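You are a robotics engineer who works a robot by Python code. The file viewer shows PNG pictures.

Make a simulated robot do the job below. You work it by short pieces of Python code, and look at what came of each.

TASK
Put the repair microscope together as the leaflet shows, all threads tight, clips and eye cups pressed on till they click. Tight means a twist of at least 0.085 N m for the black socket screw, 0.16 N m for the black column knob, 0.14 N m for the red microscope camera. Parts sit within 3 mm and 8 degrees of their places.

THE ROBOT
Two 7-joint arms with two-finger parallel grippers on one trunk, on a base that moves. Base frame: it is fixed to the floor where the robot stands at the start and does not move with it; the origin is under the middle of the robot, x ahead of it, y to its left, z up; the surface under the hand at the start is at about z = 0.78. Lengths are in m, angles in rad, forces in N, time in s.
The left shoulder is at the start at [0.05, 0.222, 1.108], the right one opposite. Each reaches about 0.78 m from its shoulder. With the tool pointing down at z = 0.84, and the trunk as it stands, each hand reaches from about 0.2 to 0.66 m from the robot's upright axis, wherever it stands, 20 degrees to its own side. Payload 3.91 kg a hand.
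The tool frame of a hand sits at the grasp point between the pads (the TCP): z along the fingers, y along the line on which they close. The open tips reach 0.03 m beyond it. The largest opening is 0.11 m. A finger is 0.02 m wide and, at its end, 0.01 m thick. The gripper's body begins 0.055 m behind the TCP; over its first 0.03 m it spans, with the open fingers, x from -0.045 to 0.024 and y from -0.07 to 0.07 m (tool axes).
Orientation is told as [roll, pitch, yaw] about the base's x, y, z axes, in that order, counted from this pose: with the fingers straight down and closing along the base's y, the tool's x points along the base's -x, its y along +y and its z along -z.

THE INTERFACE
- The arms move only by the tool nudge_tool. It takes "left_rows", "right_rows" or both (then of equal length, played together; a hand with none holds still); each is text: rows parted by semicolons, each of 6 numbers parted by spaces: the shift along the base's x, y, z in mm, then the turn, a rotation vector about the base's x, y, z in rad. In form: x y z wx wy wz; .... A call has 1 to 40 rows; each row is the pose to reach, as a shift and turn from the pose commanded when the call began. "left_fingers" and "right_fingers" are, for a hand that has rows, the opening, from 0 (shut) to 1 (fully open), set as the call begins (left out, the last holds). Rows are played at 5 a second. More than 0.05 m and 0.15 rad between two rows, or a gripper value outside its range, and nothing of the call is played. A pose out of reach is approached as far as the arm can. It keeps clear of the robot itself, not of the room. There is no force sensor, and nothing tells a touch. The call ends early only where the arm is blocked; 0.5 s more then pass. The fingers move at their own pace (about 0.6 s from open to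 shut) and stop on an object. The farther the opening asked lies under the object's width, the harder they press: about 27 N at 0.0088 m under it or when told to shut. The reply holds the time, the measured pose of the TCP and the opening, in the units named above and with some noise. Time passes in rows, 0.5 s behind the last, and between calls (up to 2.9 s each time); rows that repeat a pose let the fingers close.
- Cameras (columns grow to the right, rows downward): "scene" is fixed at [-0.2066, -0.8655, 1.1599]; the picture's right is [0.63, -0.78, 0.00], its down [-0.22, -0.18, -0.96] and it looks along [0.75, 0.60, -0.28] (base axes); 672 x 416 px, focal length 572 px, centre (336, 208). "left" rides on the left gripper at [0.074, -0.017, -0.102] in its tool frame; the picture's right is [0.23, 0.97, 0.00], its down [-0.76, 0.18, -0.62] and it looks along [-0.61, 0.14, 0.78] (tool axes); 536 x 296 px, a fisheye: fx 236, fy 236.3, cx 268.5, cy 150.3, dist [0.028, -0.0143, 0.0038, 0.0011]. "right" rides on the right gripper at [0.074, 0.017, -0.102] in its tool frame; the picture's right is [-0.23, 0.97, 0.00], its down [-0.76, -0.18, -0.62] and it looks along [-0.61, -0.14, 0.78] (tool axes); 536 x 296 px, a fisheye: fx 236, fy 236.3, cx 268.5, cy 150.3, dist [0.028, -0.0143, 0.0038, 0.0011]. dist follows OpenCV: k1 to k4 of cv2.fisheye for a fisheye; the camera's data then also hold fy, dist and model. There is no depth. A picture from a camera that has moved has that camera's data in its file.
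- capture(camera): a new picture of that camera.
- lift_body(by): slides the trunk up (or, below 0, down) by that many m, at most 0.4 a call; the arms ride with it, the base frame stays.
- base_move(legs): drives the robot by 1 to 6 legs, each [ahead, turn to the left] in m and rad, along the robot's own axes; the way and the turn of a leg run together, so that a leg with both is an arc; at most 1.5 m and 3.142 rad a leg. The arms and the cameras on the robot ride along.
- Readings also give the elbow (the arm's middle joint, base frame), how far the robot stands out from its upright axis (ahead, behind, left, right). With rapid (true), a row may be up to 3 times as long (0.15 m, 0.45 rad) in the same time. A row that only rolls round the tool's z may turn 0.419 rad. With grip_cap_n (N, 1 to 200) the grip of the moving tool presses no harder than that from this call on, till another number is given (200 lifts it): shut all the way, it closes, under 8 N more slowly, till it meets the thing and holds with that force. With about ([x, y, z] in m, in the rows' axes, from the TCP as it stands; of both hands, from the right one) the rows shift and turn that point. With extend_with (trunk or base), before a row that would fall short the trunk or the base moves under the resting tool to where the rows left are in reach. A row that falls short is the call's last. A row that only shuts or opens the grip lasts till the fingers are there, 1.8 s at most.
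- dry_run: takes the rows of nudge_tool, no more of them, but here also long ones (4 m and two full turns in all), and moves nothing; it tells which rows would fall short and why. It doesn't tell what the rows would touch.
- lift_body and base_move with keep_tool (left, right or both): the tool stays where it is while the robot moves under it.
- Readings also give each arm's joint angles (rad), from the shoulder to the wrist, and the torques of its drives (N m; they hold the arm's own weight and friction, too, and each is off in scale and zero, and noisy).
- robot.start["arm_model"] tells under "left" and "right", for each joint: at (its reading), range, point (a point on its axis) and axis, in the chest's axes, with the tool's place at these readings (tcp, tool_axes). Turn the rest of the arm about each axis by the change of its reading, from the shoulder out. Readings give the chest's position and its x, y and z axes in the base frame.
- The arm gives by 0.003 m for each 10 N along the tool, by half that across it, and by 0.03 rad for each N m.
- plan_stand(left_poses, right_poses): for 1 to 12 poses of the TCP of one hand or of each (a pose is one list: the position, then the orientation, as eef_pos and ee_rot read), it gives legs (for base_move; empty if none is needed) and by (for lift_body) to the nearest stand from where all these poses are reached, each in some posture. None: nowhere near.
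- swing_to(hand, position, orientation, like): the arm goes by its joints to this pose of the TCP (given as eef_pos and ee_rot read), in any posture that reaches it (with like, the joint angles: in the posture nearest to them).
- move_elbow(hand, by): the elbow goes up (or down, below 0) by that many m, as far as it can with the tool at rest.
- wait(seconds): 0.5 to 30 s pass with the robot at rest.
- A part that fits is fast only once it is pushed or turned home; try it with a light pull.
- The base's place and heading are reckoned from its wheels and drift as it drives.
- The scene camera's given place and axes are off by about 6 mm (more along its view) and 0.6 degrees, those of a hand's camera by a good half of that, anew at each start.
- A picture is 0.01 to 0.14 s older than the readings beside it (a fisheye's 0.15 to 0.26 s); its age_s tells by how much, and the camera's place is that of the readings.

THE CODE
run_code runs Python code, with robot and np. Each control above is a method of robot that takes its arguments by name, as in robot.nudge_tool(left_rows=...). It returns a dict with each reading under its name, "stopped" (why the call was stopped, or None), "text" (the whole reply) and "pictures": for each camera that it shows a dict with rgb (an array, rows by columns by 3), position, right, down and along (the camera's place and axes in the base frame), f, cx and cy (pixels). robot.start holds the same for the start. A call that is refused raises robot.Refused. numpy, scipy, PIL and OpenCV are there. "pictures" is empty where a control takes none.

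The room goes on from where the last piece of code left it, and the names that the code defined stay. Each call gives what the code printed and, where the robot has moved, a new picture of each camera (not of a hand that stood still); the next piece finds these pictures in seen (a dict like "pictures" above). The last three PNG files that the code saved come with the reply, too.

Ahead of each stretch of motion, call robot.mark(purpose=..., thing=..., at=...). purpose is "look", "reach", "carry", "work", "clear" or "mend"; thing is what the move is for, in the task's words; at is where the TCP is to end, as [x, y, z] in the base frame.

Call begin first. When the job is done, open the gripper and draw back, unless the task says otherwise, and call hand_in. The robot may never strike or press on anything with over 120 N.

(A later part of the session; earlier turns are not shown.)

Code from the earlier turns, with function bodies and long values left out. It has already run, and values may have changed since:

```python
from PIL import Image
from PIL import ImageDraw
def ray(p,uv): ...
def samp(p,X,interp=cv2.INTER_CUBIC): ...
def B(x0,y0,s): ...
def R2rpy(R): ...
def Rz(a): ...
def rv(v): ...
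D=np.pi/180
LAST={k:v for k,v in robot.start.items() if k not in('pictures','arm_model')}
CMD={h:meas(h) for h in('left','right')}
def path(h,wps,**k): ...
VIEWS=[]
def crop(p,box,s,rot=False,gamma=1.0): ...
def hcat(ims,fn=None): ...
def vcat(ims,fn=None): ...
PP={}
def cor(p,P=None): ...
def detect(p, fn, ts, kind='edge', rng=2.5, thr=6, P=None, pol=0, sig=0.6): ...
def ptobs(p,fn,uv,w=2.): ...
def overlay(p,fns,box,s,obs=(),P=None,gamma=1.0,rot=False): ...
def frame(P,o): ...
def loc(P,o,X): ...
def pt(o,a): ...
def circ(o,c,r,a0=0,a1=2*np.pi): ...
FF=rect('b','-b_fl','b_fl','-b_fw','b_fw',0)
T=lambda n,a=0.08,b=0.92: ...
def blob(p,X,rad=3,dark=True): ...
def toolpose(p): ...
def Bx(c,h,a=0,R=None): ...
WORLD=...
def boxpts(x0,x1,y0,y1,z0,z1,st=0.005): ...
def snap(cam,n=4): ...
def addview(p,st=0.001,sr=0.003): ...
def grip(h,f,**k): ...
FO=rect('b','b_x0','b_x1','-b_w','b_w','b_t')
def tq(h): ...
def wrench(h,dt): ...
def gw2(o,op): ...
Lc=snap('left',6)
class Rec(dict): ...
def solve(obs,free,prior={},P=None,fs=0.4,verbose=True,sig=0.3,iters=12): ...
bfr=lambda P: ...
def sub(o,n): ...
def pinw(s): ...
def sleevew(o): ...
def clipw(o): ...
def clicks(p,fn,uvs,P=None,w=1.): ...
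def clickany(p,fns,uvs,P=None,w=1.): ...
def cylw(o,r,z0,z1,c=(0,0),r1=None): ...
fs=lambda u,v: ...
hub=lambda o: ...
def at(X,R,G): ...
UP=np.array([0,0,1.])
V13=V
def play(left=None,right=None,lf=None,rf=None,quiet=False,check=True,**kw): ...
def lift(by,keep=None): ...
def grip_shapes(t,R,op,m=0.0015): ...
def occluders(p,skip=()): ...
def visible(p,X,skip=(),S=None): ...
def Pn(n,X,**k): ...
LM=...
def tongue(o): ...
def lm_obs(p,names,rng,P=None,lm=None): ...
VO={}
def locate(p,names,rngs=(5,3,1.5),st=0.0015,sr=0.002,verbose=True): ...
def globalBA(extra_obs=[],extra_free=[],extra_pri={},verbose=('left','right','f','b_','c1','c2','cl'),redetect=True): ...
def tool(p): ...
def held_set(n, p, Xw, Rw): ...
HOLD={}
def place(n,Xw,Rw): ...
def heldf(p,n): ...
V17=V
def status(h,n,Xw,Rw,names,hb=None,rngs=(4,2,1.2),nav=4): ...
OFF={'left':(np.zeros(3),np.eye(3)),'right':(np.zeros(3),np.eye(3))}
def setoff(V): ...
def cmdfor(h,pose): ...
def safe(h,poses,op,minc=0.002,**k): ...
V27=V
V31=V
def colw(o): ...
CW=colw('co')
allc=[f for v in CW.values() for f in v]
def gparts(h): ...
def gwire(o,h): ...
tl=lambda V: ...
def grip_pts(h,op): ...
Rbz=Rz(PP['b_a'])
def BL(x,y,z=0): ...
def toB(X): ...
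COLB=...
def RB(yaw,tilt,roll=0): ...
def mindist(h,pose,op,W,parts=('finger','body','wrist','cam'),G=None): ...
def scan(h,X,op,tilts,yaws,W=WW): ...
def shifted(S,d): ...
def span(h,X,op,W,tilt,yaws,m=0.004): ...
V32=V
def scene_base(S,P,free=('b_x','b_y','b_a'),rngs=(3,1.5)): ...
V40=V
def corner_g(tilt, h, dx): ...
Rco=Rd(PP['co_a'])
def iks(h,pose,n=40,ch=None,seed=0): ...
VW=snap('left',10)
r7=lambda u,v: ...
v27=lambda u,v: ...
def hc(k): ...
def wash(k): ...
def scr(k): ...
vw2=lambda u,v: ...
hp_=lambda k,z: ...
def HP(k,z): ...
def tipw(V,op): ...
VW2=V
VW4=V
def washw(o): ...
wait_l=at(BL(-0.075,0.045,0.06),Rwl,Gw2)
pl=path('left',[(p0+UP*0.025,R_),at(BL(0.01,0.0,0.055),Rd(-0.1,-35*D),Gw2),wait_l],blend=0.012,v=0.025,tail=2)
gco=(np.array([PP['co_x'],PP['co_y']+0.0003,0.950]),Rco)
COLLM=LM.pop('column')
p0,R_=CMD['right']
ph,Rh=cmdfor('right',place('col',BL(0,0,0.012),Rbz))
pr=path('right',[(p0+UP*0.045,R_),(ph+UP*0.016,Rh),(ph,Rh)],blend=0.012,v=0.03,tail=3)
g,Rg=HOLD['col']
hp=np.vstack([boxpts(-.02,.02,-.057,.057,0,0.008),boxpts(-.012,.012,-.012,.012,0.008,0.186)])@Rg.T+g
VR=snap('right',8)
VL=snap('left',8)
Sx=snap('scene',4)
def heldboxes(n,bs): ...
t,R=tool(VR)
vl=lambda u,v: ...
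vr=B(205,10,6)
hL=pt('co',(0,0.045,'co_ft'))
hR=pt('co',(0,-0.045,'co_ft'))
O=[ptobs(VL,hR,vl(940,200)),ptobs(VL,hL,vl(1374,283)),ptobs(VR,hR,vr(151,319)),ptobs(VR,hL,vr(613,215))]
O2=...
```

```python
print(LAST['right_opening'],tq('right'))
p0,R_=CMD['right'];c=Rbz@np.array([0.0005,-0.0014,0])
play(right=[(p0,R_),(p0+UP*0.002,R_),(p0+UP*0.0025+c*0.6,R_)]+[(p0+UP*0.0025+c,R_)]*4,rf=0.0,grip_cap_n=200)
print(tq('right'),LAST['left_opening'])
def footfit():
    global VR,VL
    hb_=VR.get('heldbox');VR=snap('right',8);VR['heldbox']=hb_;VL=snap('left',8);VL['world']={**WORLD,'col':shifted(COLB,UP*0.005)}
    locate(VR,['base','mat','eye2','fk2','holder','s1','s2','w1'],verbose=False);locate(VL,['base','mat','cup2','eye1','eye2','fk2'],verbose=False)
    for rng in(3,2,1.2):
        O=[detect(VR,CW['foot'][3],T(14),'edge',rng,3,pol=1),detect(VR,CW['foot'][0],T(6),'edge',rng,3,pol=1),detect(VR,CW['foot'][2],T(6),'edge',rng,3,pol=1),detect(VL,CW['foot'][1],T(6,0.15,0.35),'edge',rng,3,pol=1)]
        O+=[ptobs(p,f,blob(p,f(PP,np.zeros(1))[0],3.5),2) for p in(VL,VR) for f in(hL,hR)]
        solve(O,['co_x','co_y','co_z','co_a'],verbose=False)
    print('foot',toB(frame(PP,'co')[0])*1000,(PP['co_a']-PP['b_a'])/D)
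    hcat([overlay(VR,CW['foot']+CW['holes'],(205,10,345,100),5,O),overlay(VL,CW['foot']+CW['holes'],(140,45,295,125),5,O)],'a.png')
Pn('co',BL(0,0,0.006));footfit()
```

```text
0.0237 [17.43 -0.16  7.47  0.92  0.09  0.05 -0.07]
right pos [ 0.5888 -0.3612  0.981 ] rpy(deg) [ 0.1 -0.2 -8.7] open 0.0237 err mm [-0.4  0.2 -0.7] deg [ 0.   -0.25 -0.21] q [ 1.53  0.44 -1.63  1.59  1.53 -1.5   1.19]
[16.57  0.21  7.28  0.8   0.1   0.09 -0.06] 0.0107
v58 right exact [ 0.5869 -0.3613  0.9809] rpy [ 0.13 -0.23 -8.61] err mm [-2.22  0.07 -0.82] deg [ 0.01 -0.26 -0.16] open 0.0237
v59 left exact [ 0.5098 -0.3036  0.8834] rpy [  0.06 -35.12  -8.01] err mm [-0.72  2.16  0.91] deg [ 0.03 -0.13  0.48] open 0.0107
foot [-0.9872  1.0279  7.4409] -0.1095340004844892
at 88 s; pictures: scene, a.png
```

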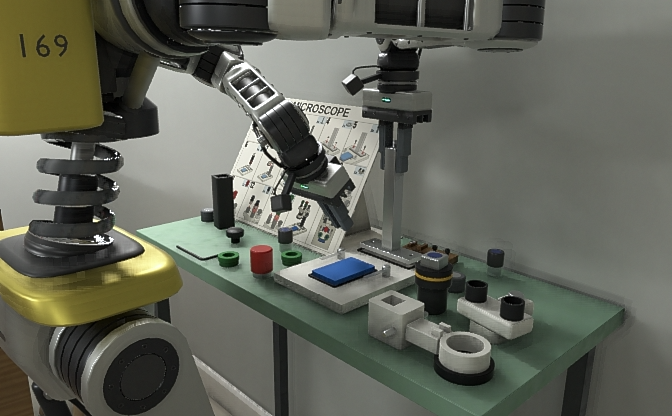

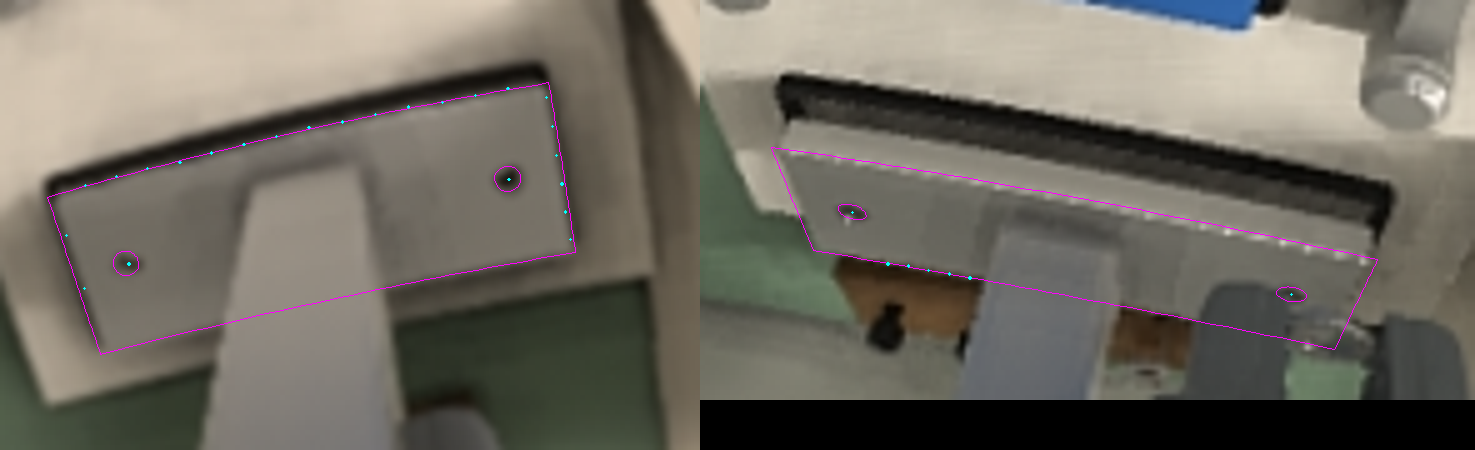

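```python
p0,R_=CMD['right'];c=Rbz@np.array([0.0009,-0.0009,0]);t0=tq('right')
play(right=[(p0+c-UP*0.001,R_)]+[(p0+c-UP*z,R_) for z in(0.0025,0.004,0.006,0.008,0.0095,0.0095,0.0095,0.0095)])
print(wrench('right',tq('right')-t0))
Pn('co',BL(0,0,0.001));footfit()
```

```text
right pos [ 0.5899 -0.3615  0.9776] rpy(deg) [ 0.1 -0.3 -8.7] open 0.0237 err mm [-0.   0.9  5.4] deg [-0.06 -0.3  -0.21] q [ 1.53  0.44 -1.64  1.58  1.53 -1.48  1.18]
[-2.  -1.4 10.2]
v60 right exact [ 0.5892 -0.3619  0.9763] rpy [ 0.06 -0.28 -8.58] err mm [-0.69  0.49  4.16] deg [-0.06 -0.3  -0.13] open 0.0237
v61 left exact [ 0.5091 -0.3037  0.8836] rpy [  0.06 -35.17  -8.02] err mm [-1.38  2.14  1.11] deg [ 0.02 -0.18  0.47] open 0.0107
foot [ 1.1812 -0.04    2.5356] -0.5820766650949335
at 90 s; pictures: scene, right, a.png
```

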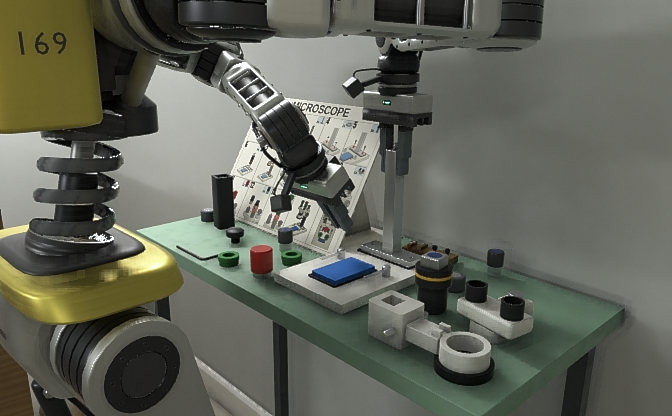

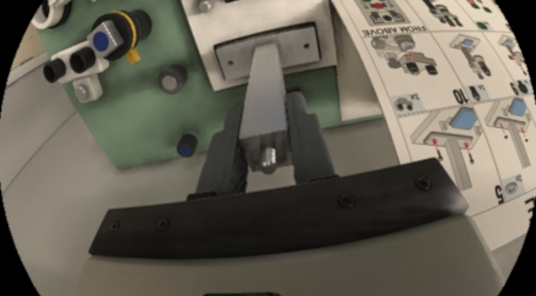

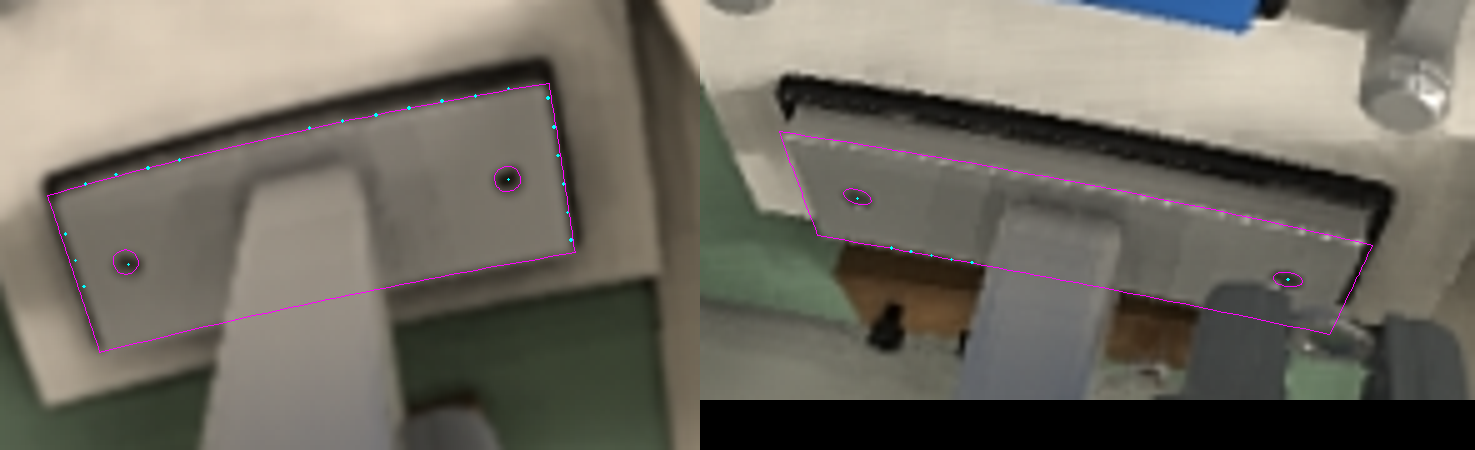

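```python
PP.update(r_w=0.0015,r_h=0.003)
def rimedge(i,outer):
    # silhouette edge of rim bar i (0 right, 1 back, 2 left, 3 front), on its outer or inner side
    def f(P,t,q):
        s=1 if outer else -1;L=P['b_fl']+s*P['r_w'];W=P['b_fw']+s*P['r_w'];c=[(-L,-W),(L,-W),(L,W),(-L,W)];a=np.array(c[i]);b=np.array(c[(i+1)%4]);n=np.array([(0,-1),(1,0),(0,1),(-1,0)][i])
        tt,R=frame(P,'b');e=(R.T@(q['position']-tt))[:2]-a;facing=(e@n)*s>0;z=P['b_t']+(0 if facing else P['r_h'])
        return loc(P,'b',np.c_[a+(b-a)*t[:,None],np.full(len(t),z)])
    return f
RIMO=[(rimedge(i,True),'edge',-1,(6,14)[i%2]) for i in range(4)];RIMI=[(rimedge(i,False),'edge',1,(6,14)[i%2]) for i in range(4)]
LM['base']=[(FO[i],'edge',1,14) for i in(0,1,2,3)]+RIMO+RIMI+[(circ('b',('b_hx','%d*b_h'%s,'b_t'),'b_hr'),'edge',-1,10) for s in(1,-1)]
CL=[VW,VW2,VW4,V27,V31,V40,V32,Lc,V17,V13]
for p in CL:
    if p['name'] not in VO:VO[p['name']]=(p,['base','mat'],[],0.0015,0.002)
for rng in(2,1.2):
    O=[];vp={}
    for p in CL:
        Oo=lm_obs(p,[n for n in VO[p['name']][1] if n in LM],rng);VO[p['name']]=(p,[n for n in VO[p['name']][1] if n in LM],Oo,*VO[p['name']][3:]);O+=Oo;vp.update(addview(p,0.002,0.002))
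    solve(O,list(vp)+['r_w','r_h','b_fl','b_fw','b_hr','b_hx','b_x1','b_x0'],vp,verbose=('r_','b_') if rng<2 else False)
LM['rimo']=[(FO[i],'edge',1,14) for i in(0,1,2,3)]+RIMO
def footfit2(show_=True):
    for p,nm in((VR,['rimo','mat','eye2','fk2','s1','s2','w1']),(VL,['rimo','mat','cup2','eye1','eye2','fk2','s2'])):
        t,R=frame(PP,'co');p['world']={**WORLD,'col':[Bx(t+[0,0,0.004],(0.0205,0.0575,0.0042),R=R),Bx(t+[0,0,0.1],(0.013,0.013,0.1),R=R)]};p['heldbox']=[];locate(p,nm,(2.5,1.2),verbose=True)
    for rng in(2,1.2):
        O=[ptobs(p,f,blob(p,f(PP,np.zeros(1))[0],3.5),2) for p in(VL,VR) for f in(hL,hR)]
        solve(O,['co_x','co_y','co_z','co_a'],verbose=rng<2,fs=1)
    print('foot',toB(frame(PP,'co')[0])*1000,(PP['co_a']-PP['b_a'])/D)
    if show_:vcat([overlay(VR,CW['holes']+[f[0] for f in RIMO],(205,15,335,90),9,O+VO[VR['name']][2]),overlay(VL,CW['holes']+[f[0] for f in RIMO],(145,50,290,118),8,O+VO[VL['name']][2])],'a.png')
footfit2()
```

```text
n 1543 mad px 0.18 r_w=1.6(0.0) r_h=3.0(0.1) b_fl=22.1(0.0) b_fw=59.3(0.0) b_hr=3.2(0.0) b_hx=-0.2(0.1) b_x1=34.6(0.0) b_x0=-195.1(0.1)
n 74 mad px 0.18 v60_tx=0.2(0.5) v60_rx=-0.8(1.6) v60_ty=-0.6(0.5) v60_ry=-0.1(1.7) v60_tz=-0.8(0.3) v60_rz=2.1(0.9)
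n 140 mad px 0.18 v61_tx=0.9(0.1) v61_rx=1.3(0.6) v61_ty=-1.1(0.2) v61_ry=-0.8(0.9) v61_tz=-1.4(0.2) v61_rz=-0.3(0.6)
n 8 mad px 0.12 co_x=588.9(0.1) co_y=-362.8(0.1) co_z=800.3(0.2) co_a=-150.4(2.5)
foot [1.2947 0.1946 2.8335] -0.15919734282963105
at 90 s; pictures: a.png
```

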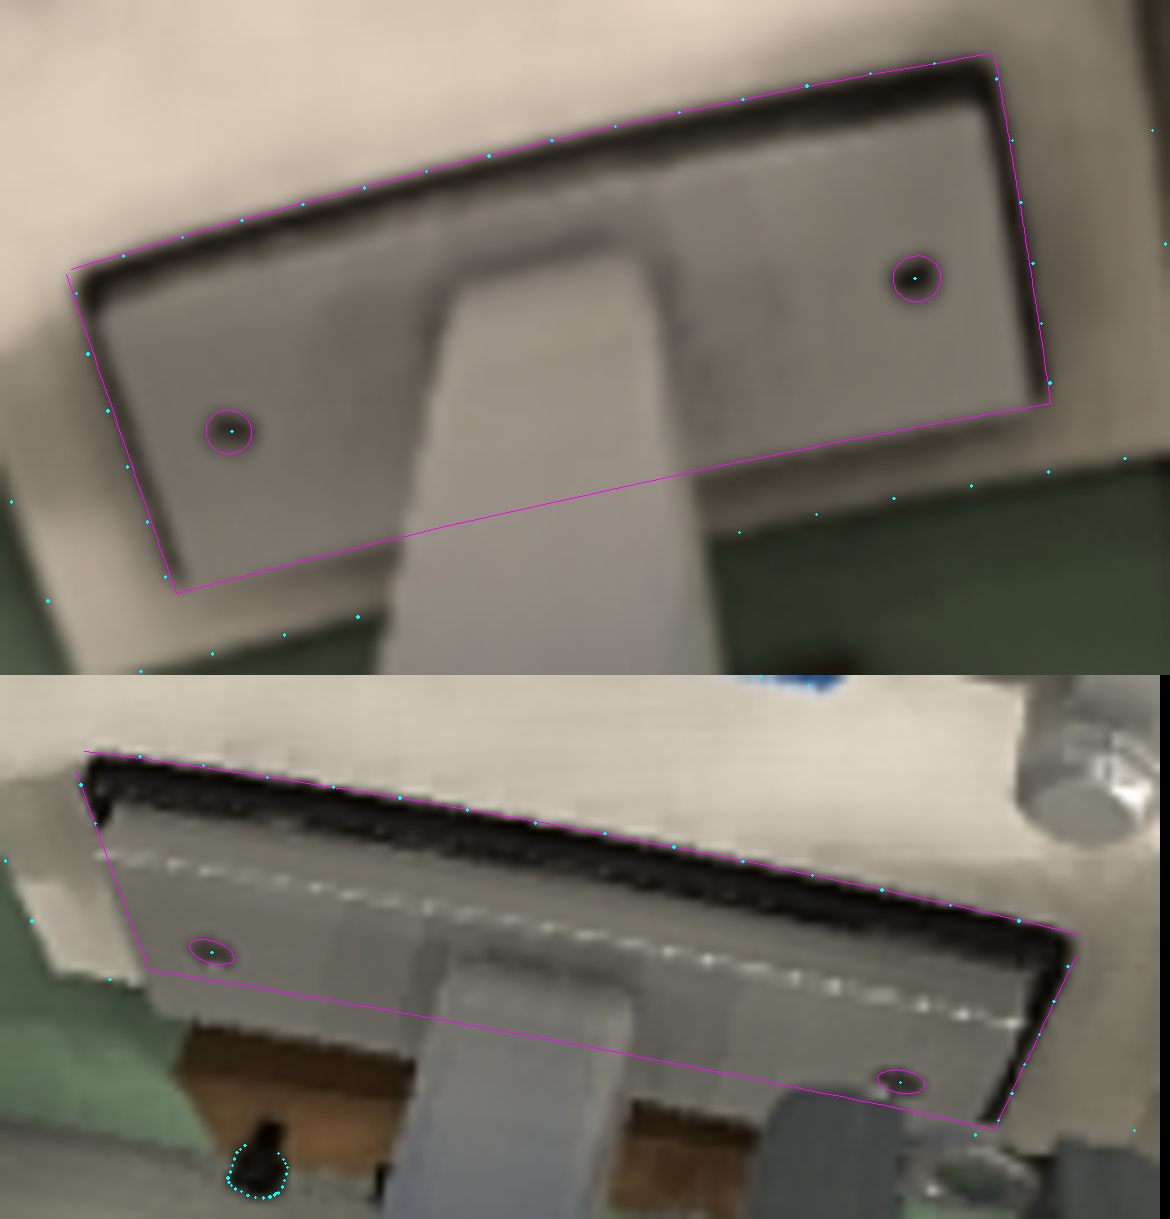

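```python
p0,R_=CMD['right'];c=Rbz@np.array([-0.0013,-0.0001,0]);R2_=Rz(0.15*D)@R_
play(right=[(p0+UP*0.004,R_),(p0+UP*0.007+c*0.5,R2_),(p0+UP*0.0075+c,R2_)]+[(p0+c+UP*z,R2_) for z in(0.006,0.0045,0.003,0.0015,0.0,0,0,0)])
print(wrench('right',tq('right')-t0))
VR=snap('right',8);VL=snap('left',8);Pn('co',BL(0,0,0.001));footfit2()
```

```text
right pos [ 0.5891 -0.3619  0.9776] rpy(deg) [-0.1 -0.4 -8.6] open 0.0237 err mm [0.5 0.4 5.4] deg [-0.25 -0.39 -0.3 ] q [ 1.52  0.44 -1.64  1.58  1.52 -1.48  1.18]
[-0.9 -2.7 10.2]
v62 right exact [ 0.588  -0.3617  0.976 ] rpy [-0.08 -0.44 -8.52] err mm [-0.62  0.68  3.81] deg [-0.23 -0.44 -0.23] open 0.0237
v63 left exact [ 0.5092 -0.3037  0.8836] rpy [  0.07 -35.17  -8.02] err mm [-1.29  2.06  1.1 ] deg [ 0.03 -0.17  0.48] open 0.0107
n 73 mad px 0.18 v62_tx=0.7(0.5) v62_rx=0.0(1.6) v62_ty=-1.0(0.5) v62_ry=0.2(1.7) v62_tz=-0.3(0.3) v62_rz=1.2(0.8)
n 139 mad px 0.20 v63_tx=0.9(0.1) v63_rx=1.3(0.6) v63_ty=-1.0(0.2) v63_ry=-1.0(0.9) v63_tz=-1.5(0.2) v63_rz=-0.2(0.6)
n 8 mad px 0.14 co_x=588.3(0.1) co_y=-363.4(0.1) co_z=800.4(0.2) co_a=-150.9(2.5)
foot [ 0.8299 -0.5179  2.9045] -0.19072826483949054
at 92 s; pictures: scene, a.png
```

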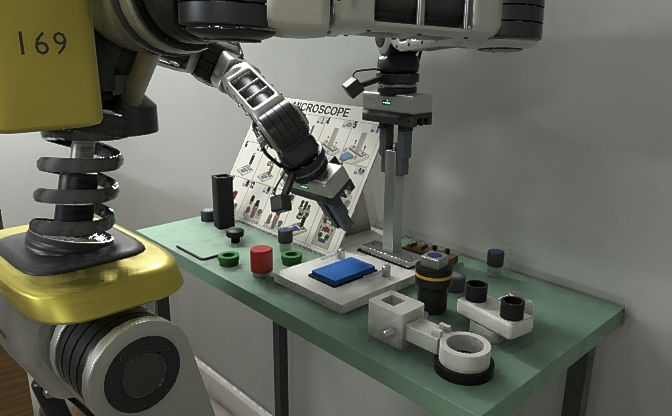

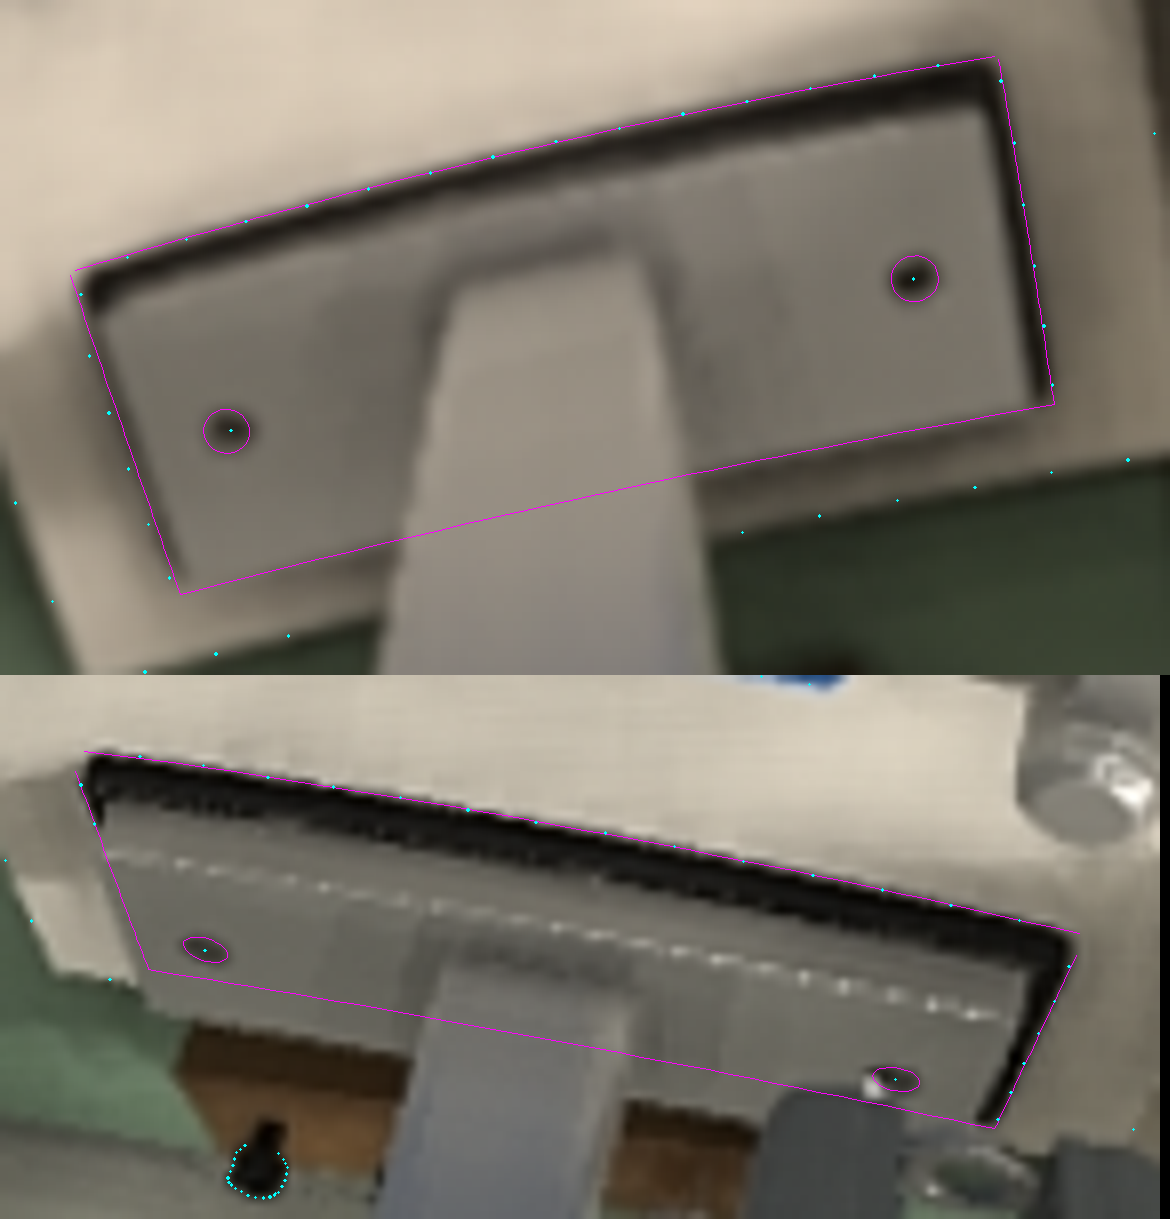

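```python
p0,R_=CMD['right'];Bv=lambda x,y,z:Rbz@np.array([x,y,z])*1e-3
R2_=Rz(0.15*D)@R_
play(right=[(p0+Bv(*a),R2_) for a in((0,0,2),(0,0,3.2),(-0.5,0.3,3.2),(-1.0,0.6,3.2),(-1.5,0.9,3.2),(-1.8,1.0,3.0),(-1.6,0.9,2.0),(-1.4,0.8,1),(-1.4,0.8,0),(-1.4,0.8,0),(-1.4,0.8,0),(-1.4,0.8,0))])
print(wrench('right',tq('right')-t0))
VR=snap('right',8);VL=snap('left',8);Pn('co',BL(0,0,0.001));footfit2(False)
crop(VL,(145,50,290,118),6).save('a.png')
```

```text
right pos [ 0.5864 -0.3617  0.9763] rpy(deg) [ 0.3 -0.1 -8.3] open 0.0237 err mm [-1.  -0.4  4.1] deg [ 0.25 -0.17 -0.11] q [ 1.52  0.45 -1.64  1.59  1.52 -1.48  1.18]
[-0.3 -2.1 10.8]
v64 right exact [ 0.5863 -0.3615  0.9762] rpy [ 0.43 -0.29 -8.07] err mm [-1.08 -0.13  4.06] deg [ 0.3  -0.35  0.07] open 0.0237
v65 left exact [ 0.5091 -0.3037  0.8837] rpy [  0.08 -35.17  -8.02] err mm [-1.38  2.07  1.21] deg [ 0.04 -0.18  0.48] open 0.0107
n 82 mad px 0.22 v64_tx=0.7(0.5) v64_rx=-0.3(1.6) v64_ty=-1.1(0.5) v64_ry=-0.2(1.7) v64_tz=-1.3(0.3) v64_rz=1.0(0.8)
n 140 mad px 0.24 v65_tx=1.0(0.1) v65_rx=1.4(0.6) v65_ty=-1.2(0.2) v65_ry=-0.4(0.9) v65_tz=-1.4(0.2) v65_rz=-0.0(0.6)
n 8 mad px 0.14 co_x=586.7(0.1) co_y=-361.5(0.1) co_z=800.0(0.2) co_a=-146.3(2.5)
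foot [-1.0981  1.1454  2.5171] 0.07322250292791457
at 94 s; pictures: scene, a.png
```

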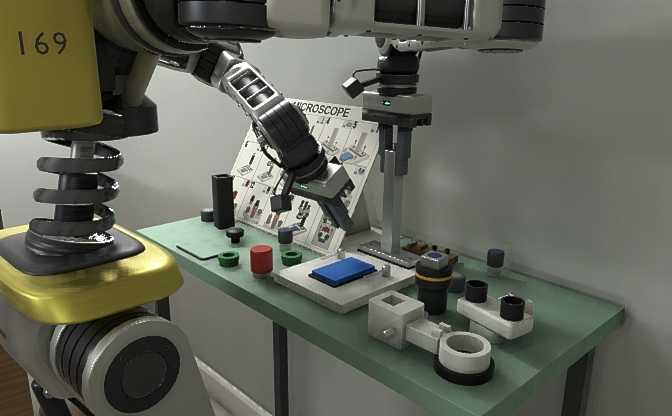

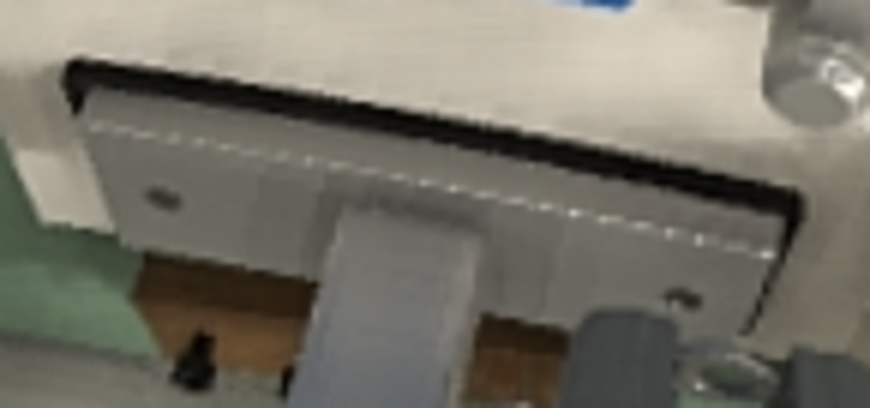

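```python
def meas_foot():
    global VR,VL
    import io,contextlib
    with contextlib.redirect_stdout(io.StringIO()):
        VR=snap('right',6);VL=snap('left',6)
        best=None
        # height from the hand's reading first
        t,R=toolpose(VR);Pn('co',BL(0,0,max(0,t[2]-0.9762+0.0026)));footfit2(False)
    e=toB(frame(PP,'co')[0])*1000;a=(PP['co_a']-PP['b_a'])/D;print('foot',np.round(e,2),round(a,2),tq('right')[:3]);return e,a
p0,R_=CMD['right']
play(right=[(p0+Bv(*a),R_) for a in((0,0,3),(0,0,6),(0.3,-0.3,9),(0.6,-0.6,9.5),(0.6,-0.6,8.5),(0.6,-0.6,7.5),(0.6,-0.6,7.5),(0.6,-0.6,7.5),(0.6,-0.6,7.5))],quiet=True)
e,a=meas_foot()
for i in range(3):
    if np.abs(e[:2]).max()<0.3 or e[2]<3.6:break
    p0,R_=CMD['right'];play(right=[(p0+Bv(-0.8*e[0],-0.8*e[1],-0.6),R_)]*4,quiet=True);e,a=meas_foot()
```

```text
foot [-0.81 -0.86  5.43] 0.08 [16.5   0.58  7.43]
foot [-1.47 -0.4   4.44] 0.21 [16.83 -0.25  7.36]
foot [0.44 1.17 3.35] 0.33 [16.63  0.62  7.31]
at 98 s; pictures: scene
```

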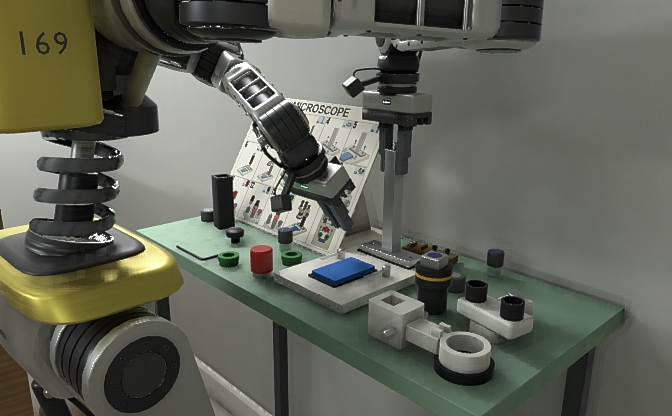

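```python
p0,R_=CMD['right'];ft=p0+R_@np.array([0,0,0.1765]);ft0=ft-Bv(*e)   # commanded frame: foot centre when seated
def fp(x,y,z,k):
    Rr=rv(Rbz@np.array([0.8,-2.0,0])*D*k)@Rz(-0.2*D)@R_;return (ft0+Bv(x,y,z)-Rr@np.array([0,0,0.1765]),Rr)
seq=[fp(1,1.4,4.2,0.3),fp(1.6,1.6,4.5,0.7),fp(1.8,1.8,3.8,1),fp(1.8,1.8,2.5,1),fp(1.5,1.5,1.6,1),fp(0.5,0.5,1.4,1),fp(-0.5,-0.5,1.2,1),fp(-1.5,-1.5,1.0,1),fp(-2.5,-2.5,0.6,1),fp(-3,-3,0,1),fp(-3,-3,-0.8,0.7),fp(-2.3,-2.3,-1.3,0.3),fp(-1.3,-1.3,-1.8,0),fp(-0.3,-0.3,-2,0)]
play(right=seq+[seq[-1]]*3);print(wrench('right',tq('right')-t0))
e,a=meas_foot();crop(VL,(145,50,290,118),6).save('a.png')
```

```text
right pos [ 0.5874 -0.3621  0.9772] rpy(deg) [ 0.1 -0.1 -8.3] open 0.0237 err mm [-1.5  0.5  4.1] deg [-0.04 -0.13  0.09] q [ 1.52  0.44 -1.63  1.58  1.52 -1.49  1.18]
[-0.4  1.1  9.5]
foot [ 0.94 -0.18  2.73] 0.03 [12.56  1.44  4.33]
at 102 s; pictures: scene, a.png
```

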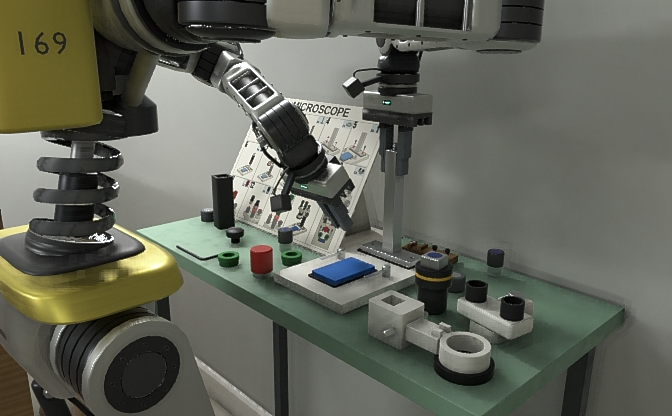

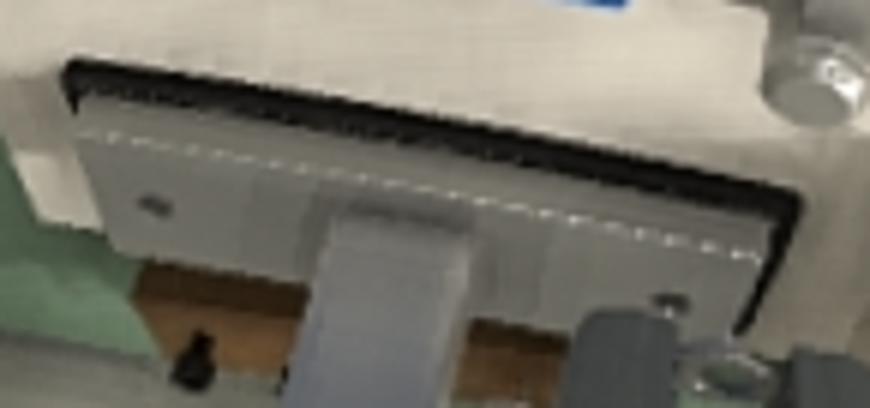

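```python
p0,R_=CMD['right']
play(right=[(p0+Bv(*a),R_) for a in((0,0,3),(-0.4,0,6),(-0.9,0.2,7.2),(-0.9,0.2,6.5),(-0.9,0.2,6),(-0.9,0.2,6),(-0.9,0.2,6),(-0.9,0.2,6))],quiet=True)
e,a=meas_foot()
p0,R_=CMD['right'];z0=e[2]
if np.abs(e[:2]).max()<0.4:seq=[(-e[0]*.5,-e[1]*.5,-z) for z in(0.7,1.4,2.2,3.2,4.4,5.8,5.8,5.8,5.8)]
else:
    seq=[];n=12
    for i in range(n):
        z=3.3-2.4*i/(n-1);am=1.0*(1-0.4*i/n);seq.append((-e[0]+am*np.sin(i*np.pi/2),-e[1]+0.5*am*np.cos(i*np.pi/3),z-z0))
    seq+=[(-e[0],-e[1],z-z0) for z in(0,-1,-2,-2,-2,-2)]
play(right=[(p0+Bv(*a),R_) for a in seq]);print(wrench('right',tq('right')-t0))
e,a=meas_foot();crop(VL,(145,50,290,118),6).save('a.png')
```

```text
foot [-0.78 -0.42  3.8 ] 0.03 [16.79  0.53  7.52]
right pos [ 0.5886 -0.3631  0.9771] rpy(deg) [ 0.   0.  -8.3] open 0.0237 err mm [-0.2 -1.1  3.8] deg [-0.08 -0.01  0.04] q [ 1.53  0.44 -1.64  1.58  1.53 -1.48  1.18]
[-0.5 -2.6  8.5]
foot [ 0.82 -0.66  2.82] -0.06 [12.95 -0.49  5.29]
at 107 s; pictures: scene, a.png
```

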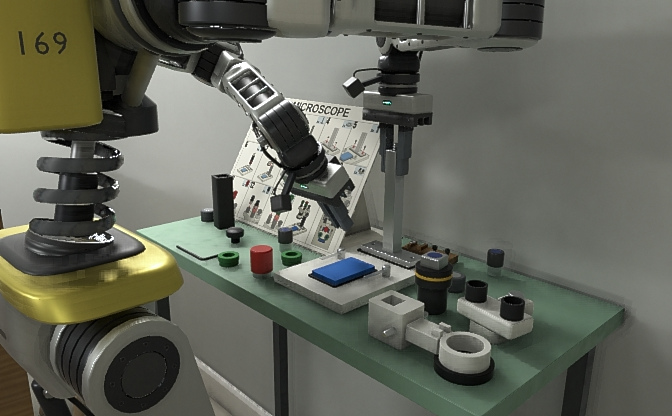

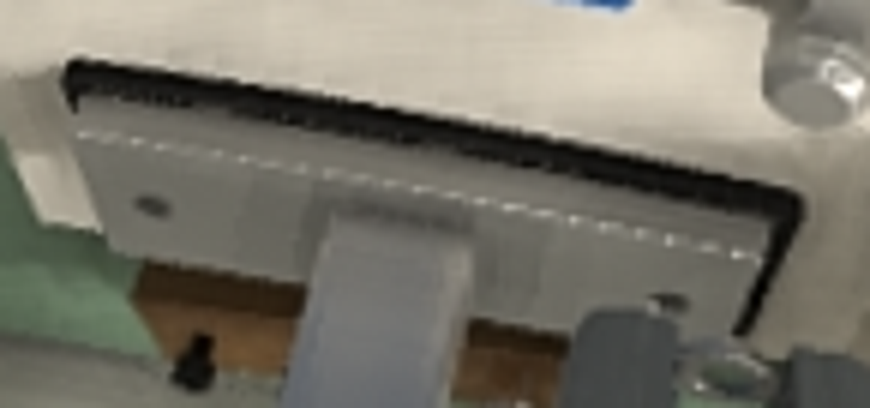

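```python
VL=snap('left',16);VR=snap('right',16);Sx=snap('scene',10);Pn('co',BL(0.0008,-0.0006,0.003));footfit2(False)
def rect_plane(p,org,ex,ey,xr,yr,res):
    A,Bb=np.meshgrid(np.arange(*xr,res),np.arange(yr[1],yr[0],-res));X=org+A[...,None]*ex+Bb[...,None]*ey;a=samp(cor(p),X);return Image.fromarray((255*(a/255.)**0.6).astype(np.uint8))
ex_,ey_=Rbz[:,0],Rbz[:,1]
def gridim(im,xr,yr,res,xs,ys):
    d=ImageDraw.Draw(im,'RGBA')
    for x in xs:d.line([((x-xr[0])/res,0),((x-xr[0])/res,im.height)],fill=(255,0,255,120))
    for y in ys:d.line([(0,(yr[1]-y)/res),(im.width,(yr[1]-y)/res)],fill=(0,255,255,120))
    return im
xr=(-0.068,0.068)
i1=gridim(rect_plane(VL,BL(-0.02,0,0),-ey_,UP,xr,(-0.005,0.016),0.0001),xr,(-0.005,0.016),0.0001,(-0.057,0.057),(0,0.003,0.009,0.011))
i2=gridim(rect_plane(VR,BL(0,0,0.010),-ey_,ex_,xr,(-0.032,0.028),0.0001),xr,(-0.032,0.028),0.0001,(-0.057,0.057,-0.045,0.045),(-0.02,0,0.02))
vcat([i1,i2],'a.png')
hcat([crop(Sx,(355,236,385,260),20,gamma=0.7),crop(Sx,(395,248,428,272),20,gamma=0.7)],'b.png')
```

```text
v78 left exact [ 0.5093 -0.3037  0.8836] rpy [  0.07 -35.16  -8.02] err mm [-1.19  2.06  1.09] deg [ 0.03 -0.17  0.48] open 0.0107
v79 right exact [ 0.5876 -0.3626  0.9764] rpy [-0.05 -0.   -8.33] err mm [-1.21 -0.55  3.09] deg [-0.13 -0.01  0.02] open 0.0237
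n 73 mad px 0.19 v79_tx=1.0(0.5) v79_rx=0.0(1.6) v79_ty=-0.5(0.5) v79_ry=0.2(1.7) v79_tz=-0.7(0.3) v79_rz=2.3(0.8)
n 139 mad px 0.19 v78_tx=0.9(0.1) v78_rx=1.3(0.6) v78_ty=-1.0(0.2) v78_ry=-1.2(0.9) v78_tz=-1.5(0.2) v78_rz=-0.4(0.6)
n 8 mad px 0.17 co_x=588.3(0.1) co_y=-363.5(0.1) co_z=800.3(0.2) co_a=-148.6(2.5)
foot [ 0.824  -0.6631  2.8199] -0.056056800679577405
at 107 s; pictures: a.png, b.png
```

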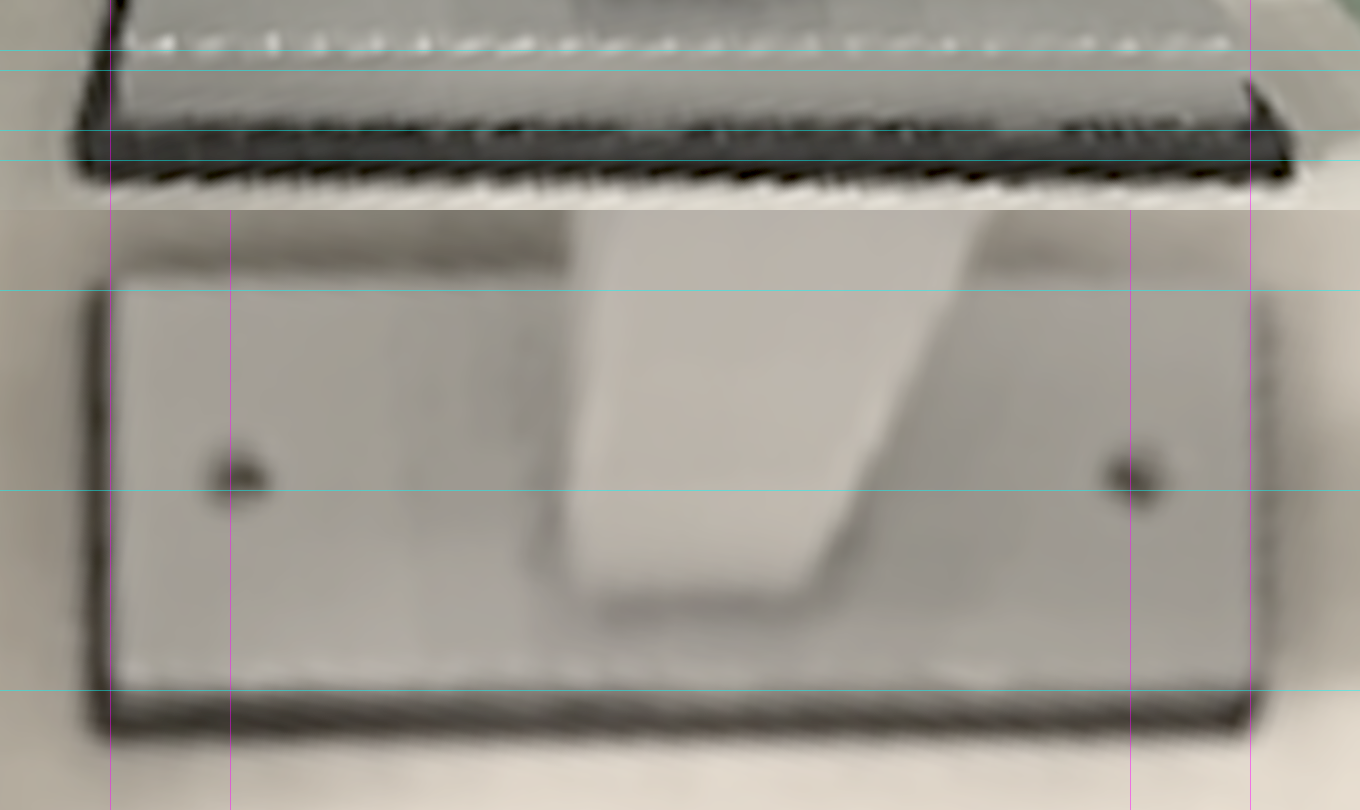

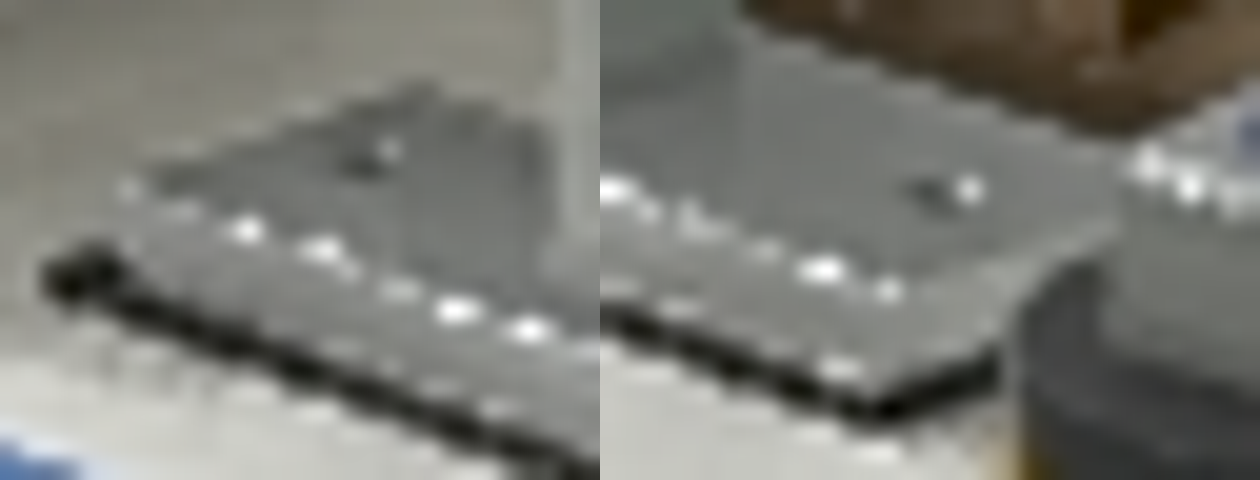

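```python
res={'v55':(-0.4,1.4,3.7),'v58':(-0.99,1.03,7.4),'v60':(1.29,0.19,2.8),'v62':(0.83,-0.52,2.9),'v64':(-1.1,1.15,2.5),'v66':(-0.81,-0.86,5.43),'v68':(-1.47,-0.4,4.44),'v70':(0.44,1.17,3.35),'v72':(0.94,-0.18,2.73),'v74':(-0.78,-0.42,3.8),'v76':(0.82,-0.66,2.82)}
for v in VIEWS:
    if v.get('name') in res and v['cam']=='right':
        p,R=v['cmd'];t,Rt=tool(v);f=toB(p+R@[0,0,0.1765])*1000
        print(v['name'],'cmd foot',np.round(f,2),'measured',res[v['name']],'diff',np.round(np.array(res[v['name']])-f,2),'hand',np.round(toB(t)*1000,1),'foot in tool',np.round((BL(*np.array(res[v['name']])/1000)-t)@Rt*1000,1))
```

```text
v55 cmd foot [0.82 3.19 5.18] measured (-0.4, 1.4, 3.7) diff [-1.22 -1.79 -1.48] hand [  0.4   1.8 179.9] foot in tool [  1.4  -0.9 176.1]
v58 cmd foot [1.32 1.79 7.68] measured (-0.99, 1.03, 7.4) diff [-2.31 -0.76 -0.28] hand [ -0.1   1.3 183.2] foot in tool [  1.8  -0.6 175.8]
v60 cmd foot [ 2.22  0.89 -1.82] measured (1.29, 0.19, 2.8) diff [-0.93 -0.7   4.62] hand [  1.9   0.5 178.1] foot in tool [  1.5  -0.4 175.2]
v62 cmd foot [ 0.91  0.79 -1.82] measured (0.83, -0.52, 2.9) diff [-0.08 -1.31  4.72] hand [  1.1   0.4 178.2] foot in tool [  1.6  -0.6 175.3]
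v64 cmd foot [-0.49  1.59 -1.82] measured (-1.1, 1.15, 2.5) diff [-0.61 -0.44  4.32] hand [ -0.5   0.1 177.5] foot in tool [  1.5  -0.2 174.9]
v66 cmd foot [0.11 0.99 5.68] measured (-0.81, -0.86, 5.43) diff [-0.92 -1.85 -0.25] hand [  0.6  -0.1 180.5] foot in tool [  1.3  -0.5 175.1]
v68 cmd foot [0.76 1.68 5.08] measured (-1.47, -0.4, 4.44) diff [-2.23 -2.08 -0.64] hand [  0.3   0.4 179.4] foot in tool [  1.4  -0.5 175. ]
v70 cmd foot [1.94 2.   4.48] measured (0.44, 1.17, 3.35) diff [-1.5  -0.83 -1.13] hand [  1.9   1.8 178.6] foot in tool [  1.1  -0.4 175.3]
v72 cmd foot [ 1.2   0.53 -0.87] measured (0.94, -0.18, 2.73) diff [-0.26 -0.71  3.6 ] hand [  1.1   0.3 178.1] foot in tool [  0.3  -0.4 175.4]
v74 cmd foot [0.3  0.73 5.13] measured (-0.78, -0.42, 3.8) diff [-1.08 -1.15 -1.33] hand [  0.3  -0.3 179.2] foot in tool [  0.3  -0.4 175.4]
v76 cmd foot [ 1.08  1.15 -0.67] measured (0.82, -0.66, 2.82) diff [-0.26 -1.81  3.49] hand [  1.1   0.1 178.2] foot in tool [  0.3  -0.5 175.4]
at 107 s; pictures: none, as the robot has not moved
```

```python
p0,R_=CMD['right'];f0=toB(p0+R_@[0,0,0.1765])*1000
def fq(x,y,z):return (p0+Bv(x-f0[0],y-f0[1],z-f0[2]),R_)
play(right=[fq(*a) for a in((1,1.2,2),(0.5,1.3,4.8),(0.25,1.3,5.3),(0.25,1.3,4.4),(0.25,1.3,3.4),(0.25,1.3,2.4),(0.25,2.2,1.6),(0.25,2.6,1.2),(0.25,1.3,0.9),(0.25,0.2,0.6),(0.25,1.2,0),(0.25,1.2,-1),(0.25,1.2,-1.5),(0.25,1.2,-1.5),(0.25,1.2,-1.5),(0.25,1.2,-1.5))]);print(wrench('right',tq('right')-t0))
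e,a=meas_foot();crop(VL,(145,50,290,118),6).save('a.png')
```

```text
right pos [ 0.588  -0.3614  0.9736] rpy(deg) [-0.1  0.2 -8.3] open 0.0237 err mm [-0.   0.4  1.1] deg [-0.1   0.23  0.04] q [ 1.52  0.44 -1.64  1.58  1.53 -1.48  1.18]
[0.3 1.7 4.6]
foot [-0.44  0.35 -0.09] 0.26 [14.57  1.01  5.57]
at 110 s; pictures: scene, right, a.png
```

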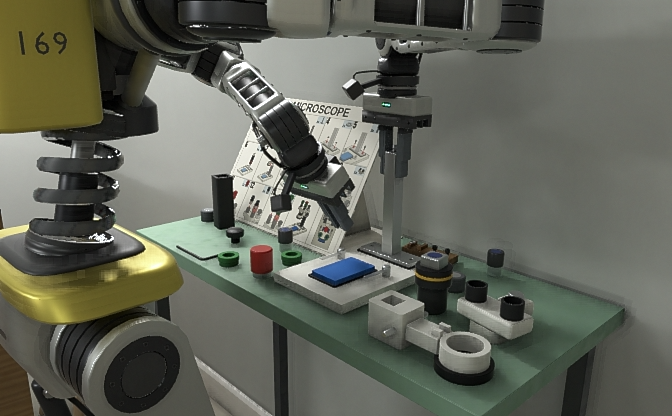

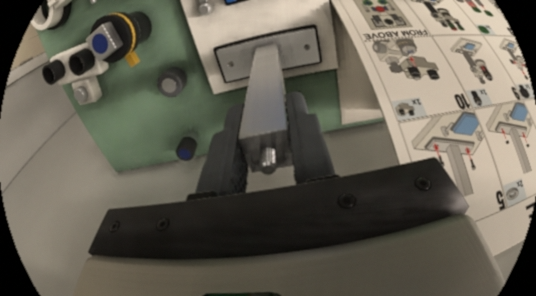

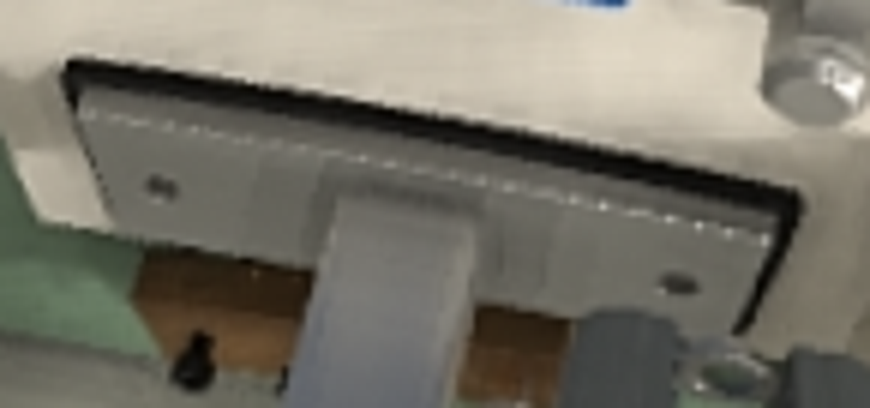

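```python
Sx=snap('scene',16);VL=snap('left',16);WORLD['column']=shifted(COLB,Bv(-0.3,0.3,0));locate(VL,['rimo','mat','cup2','eye1','eye2','fk2','s2']);setoff(VL)
t,R=tool(VL)
uvw=B(245,90,14)(293,817-490);d=ray(cor(VW4),uvw);tw,Rw4=tool(VW4);c=cor(VW4)['position'];dl=d@Rw4;cl=(c-tw)@Rw4
for L_ in(0.142,0.144,0.146,0.148,0.150):
    g=cl+dl*L_;print(L_,np.round(g*1000,2),'world rel. rest',np.round((tw+Rw4@g-HP('w2','h_wz'))*1000,2))
g=cl+dl*0.146;Pn('hw',t+R@g,rx=0,ry=0)
hcat([overlay(Sx,[circ('hw',(0,0,0),'w_o'),circ('hw',(0,0,'-w_t'),'w_o')]+tipw(VL,0.012),(328,212,358,240),22,gamma=0.7),crop(Sx,(328,212,358,240),22,gamma=0.7)],'a.png')
```

```text
v84 left exact [ 0.5095 -0.3036  0.8836] rpy [  0.04 -35.15  -8.  ] err mm [-1.    2.24  1.05] deg [ 0.01 -0.15  0.47] open 0.0107
n 150 mad px 0.22 v84_tx=1.0(0.1) v84_rx=1.1(0.6) v84_ty=-1.0(0.2) v84_ry=-1.1(0.9) v84_tz=-1.5(0.2) v84_rz=-0.3(0.6)
0.142 [ 9.8  -1.17 19.03] world rel. rest [-5.88 -0.79  5.48]
0.144 [ 8.84 -0.97 20.78] world rel. rest [-4.08 -0.67  4.61]
0.146 [ 7.88 -0.76 22.52] world rel. rest [-2.29 -0.55  3.73]
0.148 [ 6.93 -0.55 24.26] world rel. rest [-0.49 -0.42  2.86]
0.15 [ 5.97 -0.34 26.01] world rel. rest [ 1.3  -0.3   1.99]
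at 110 s; pictures: a.png
```

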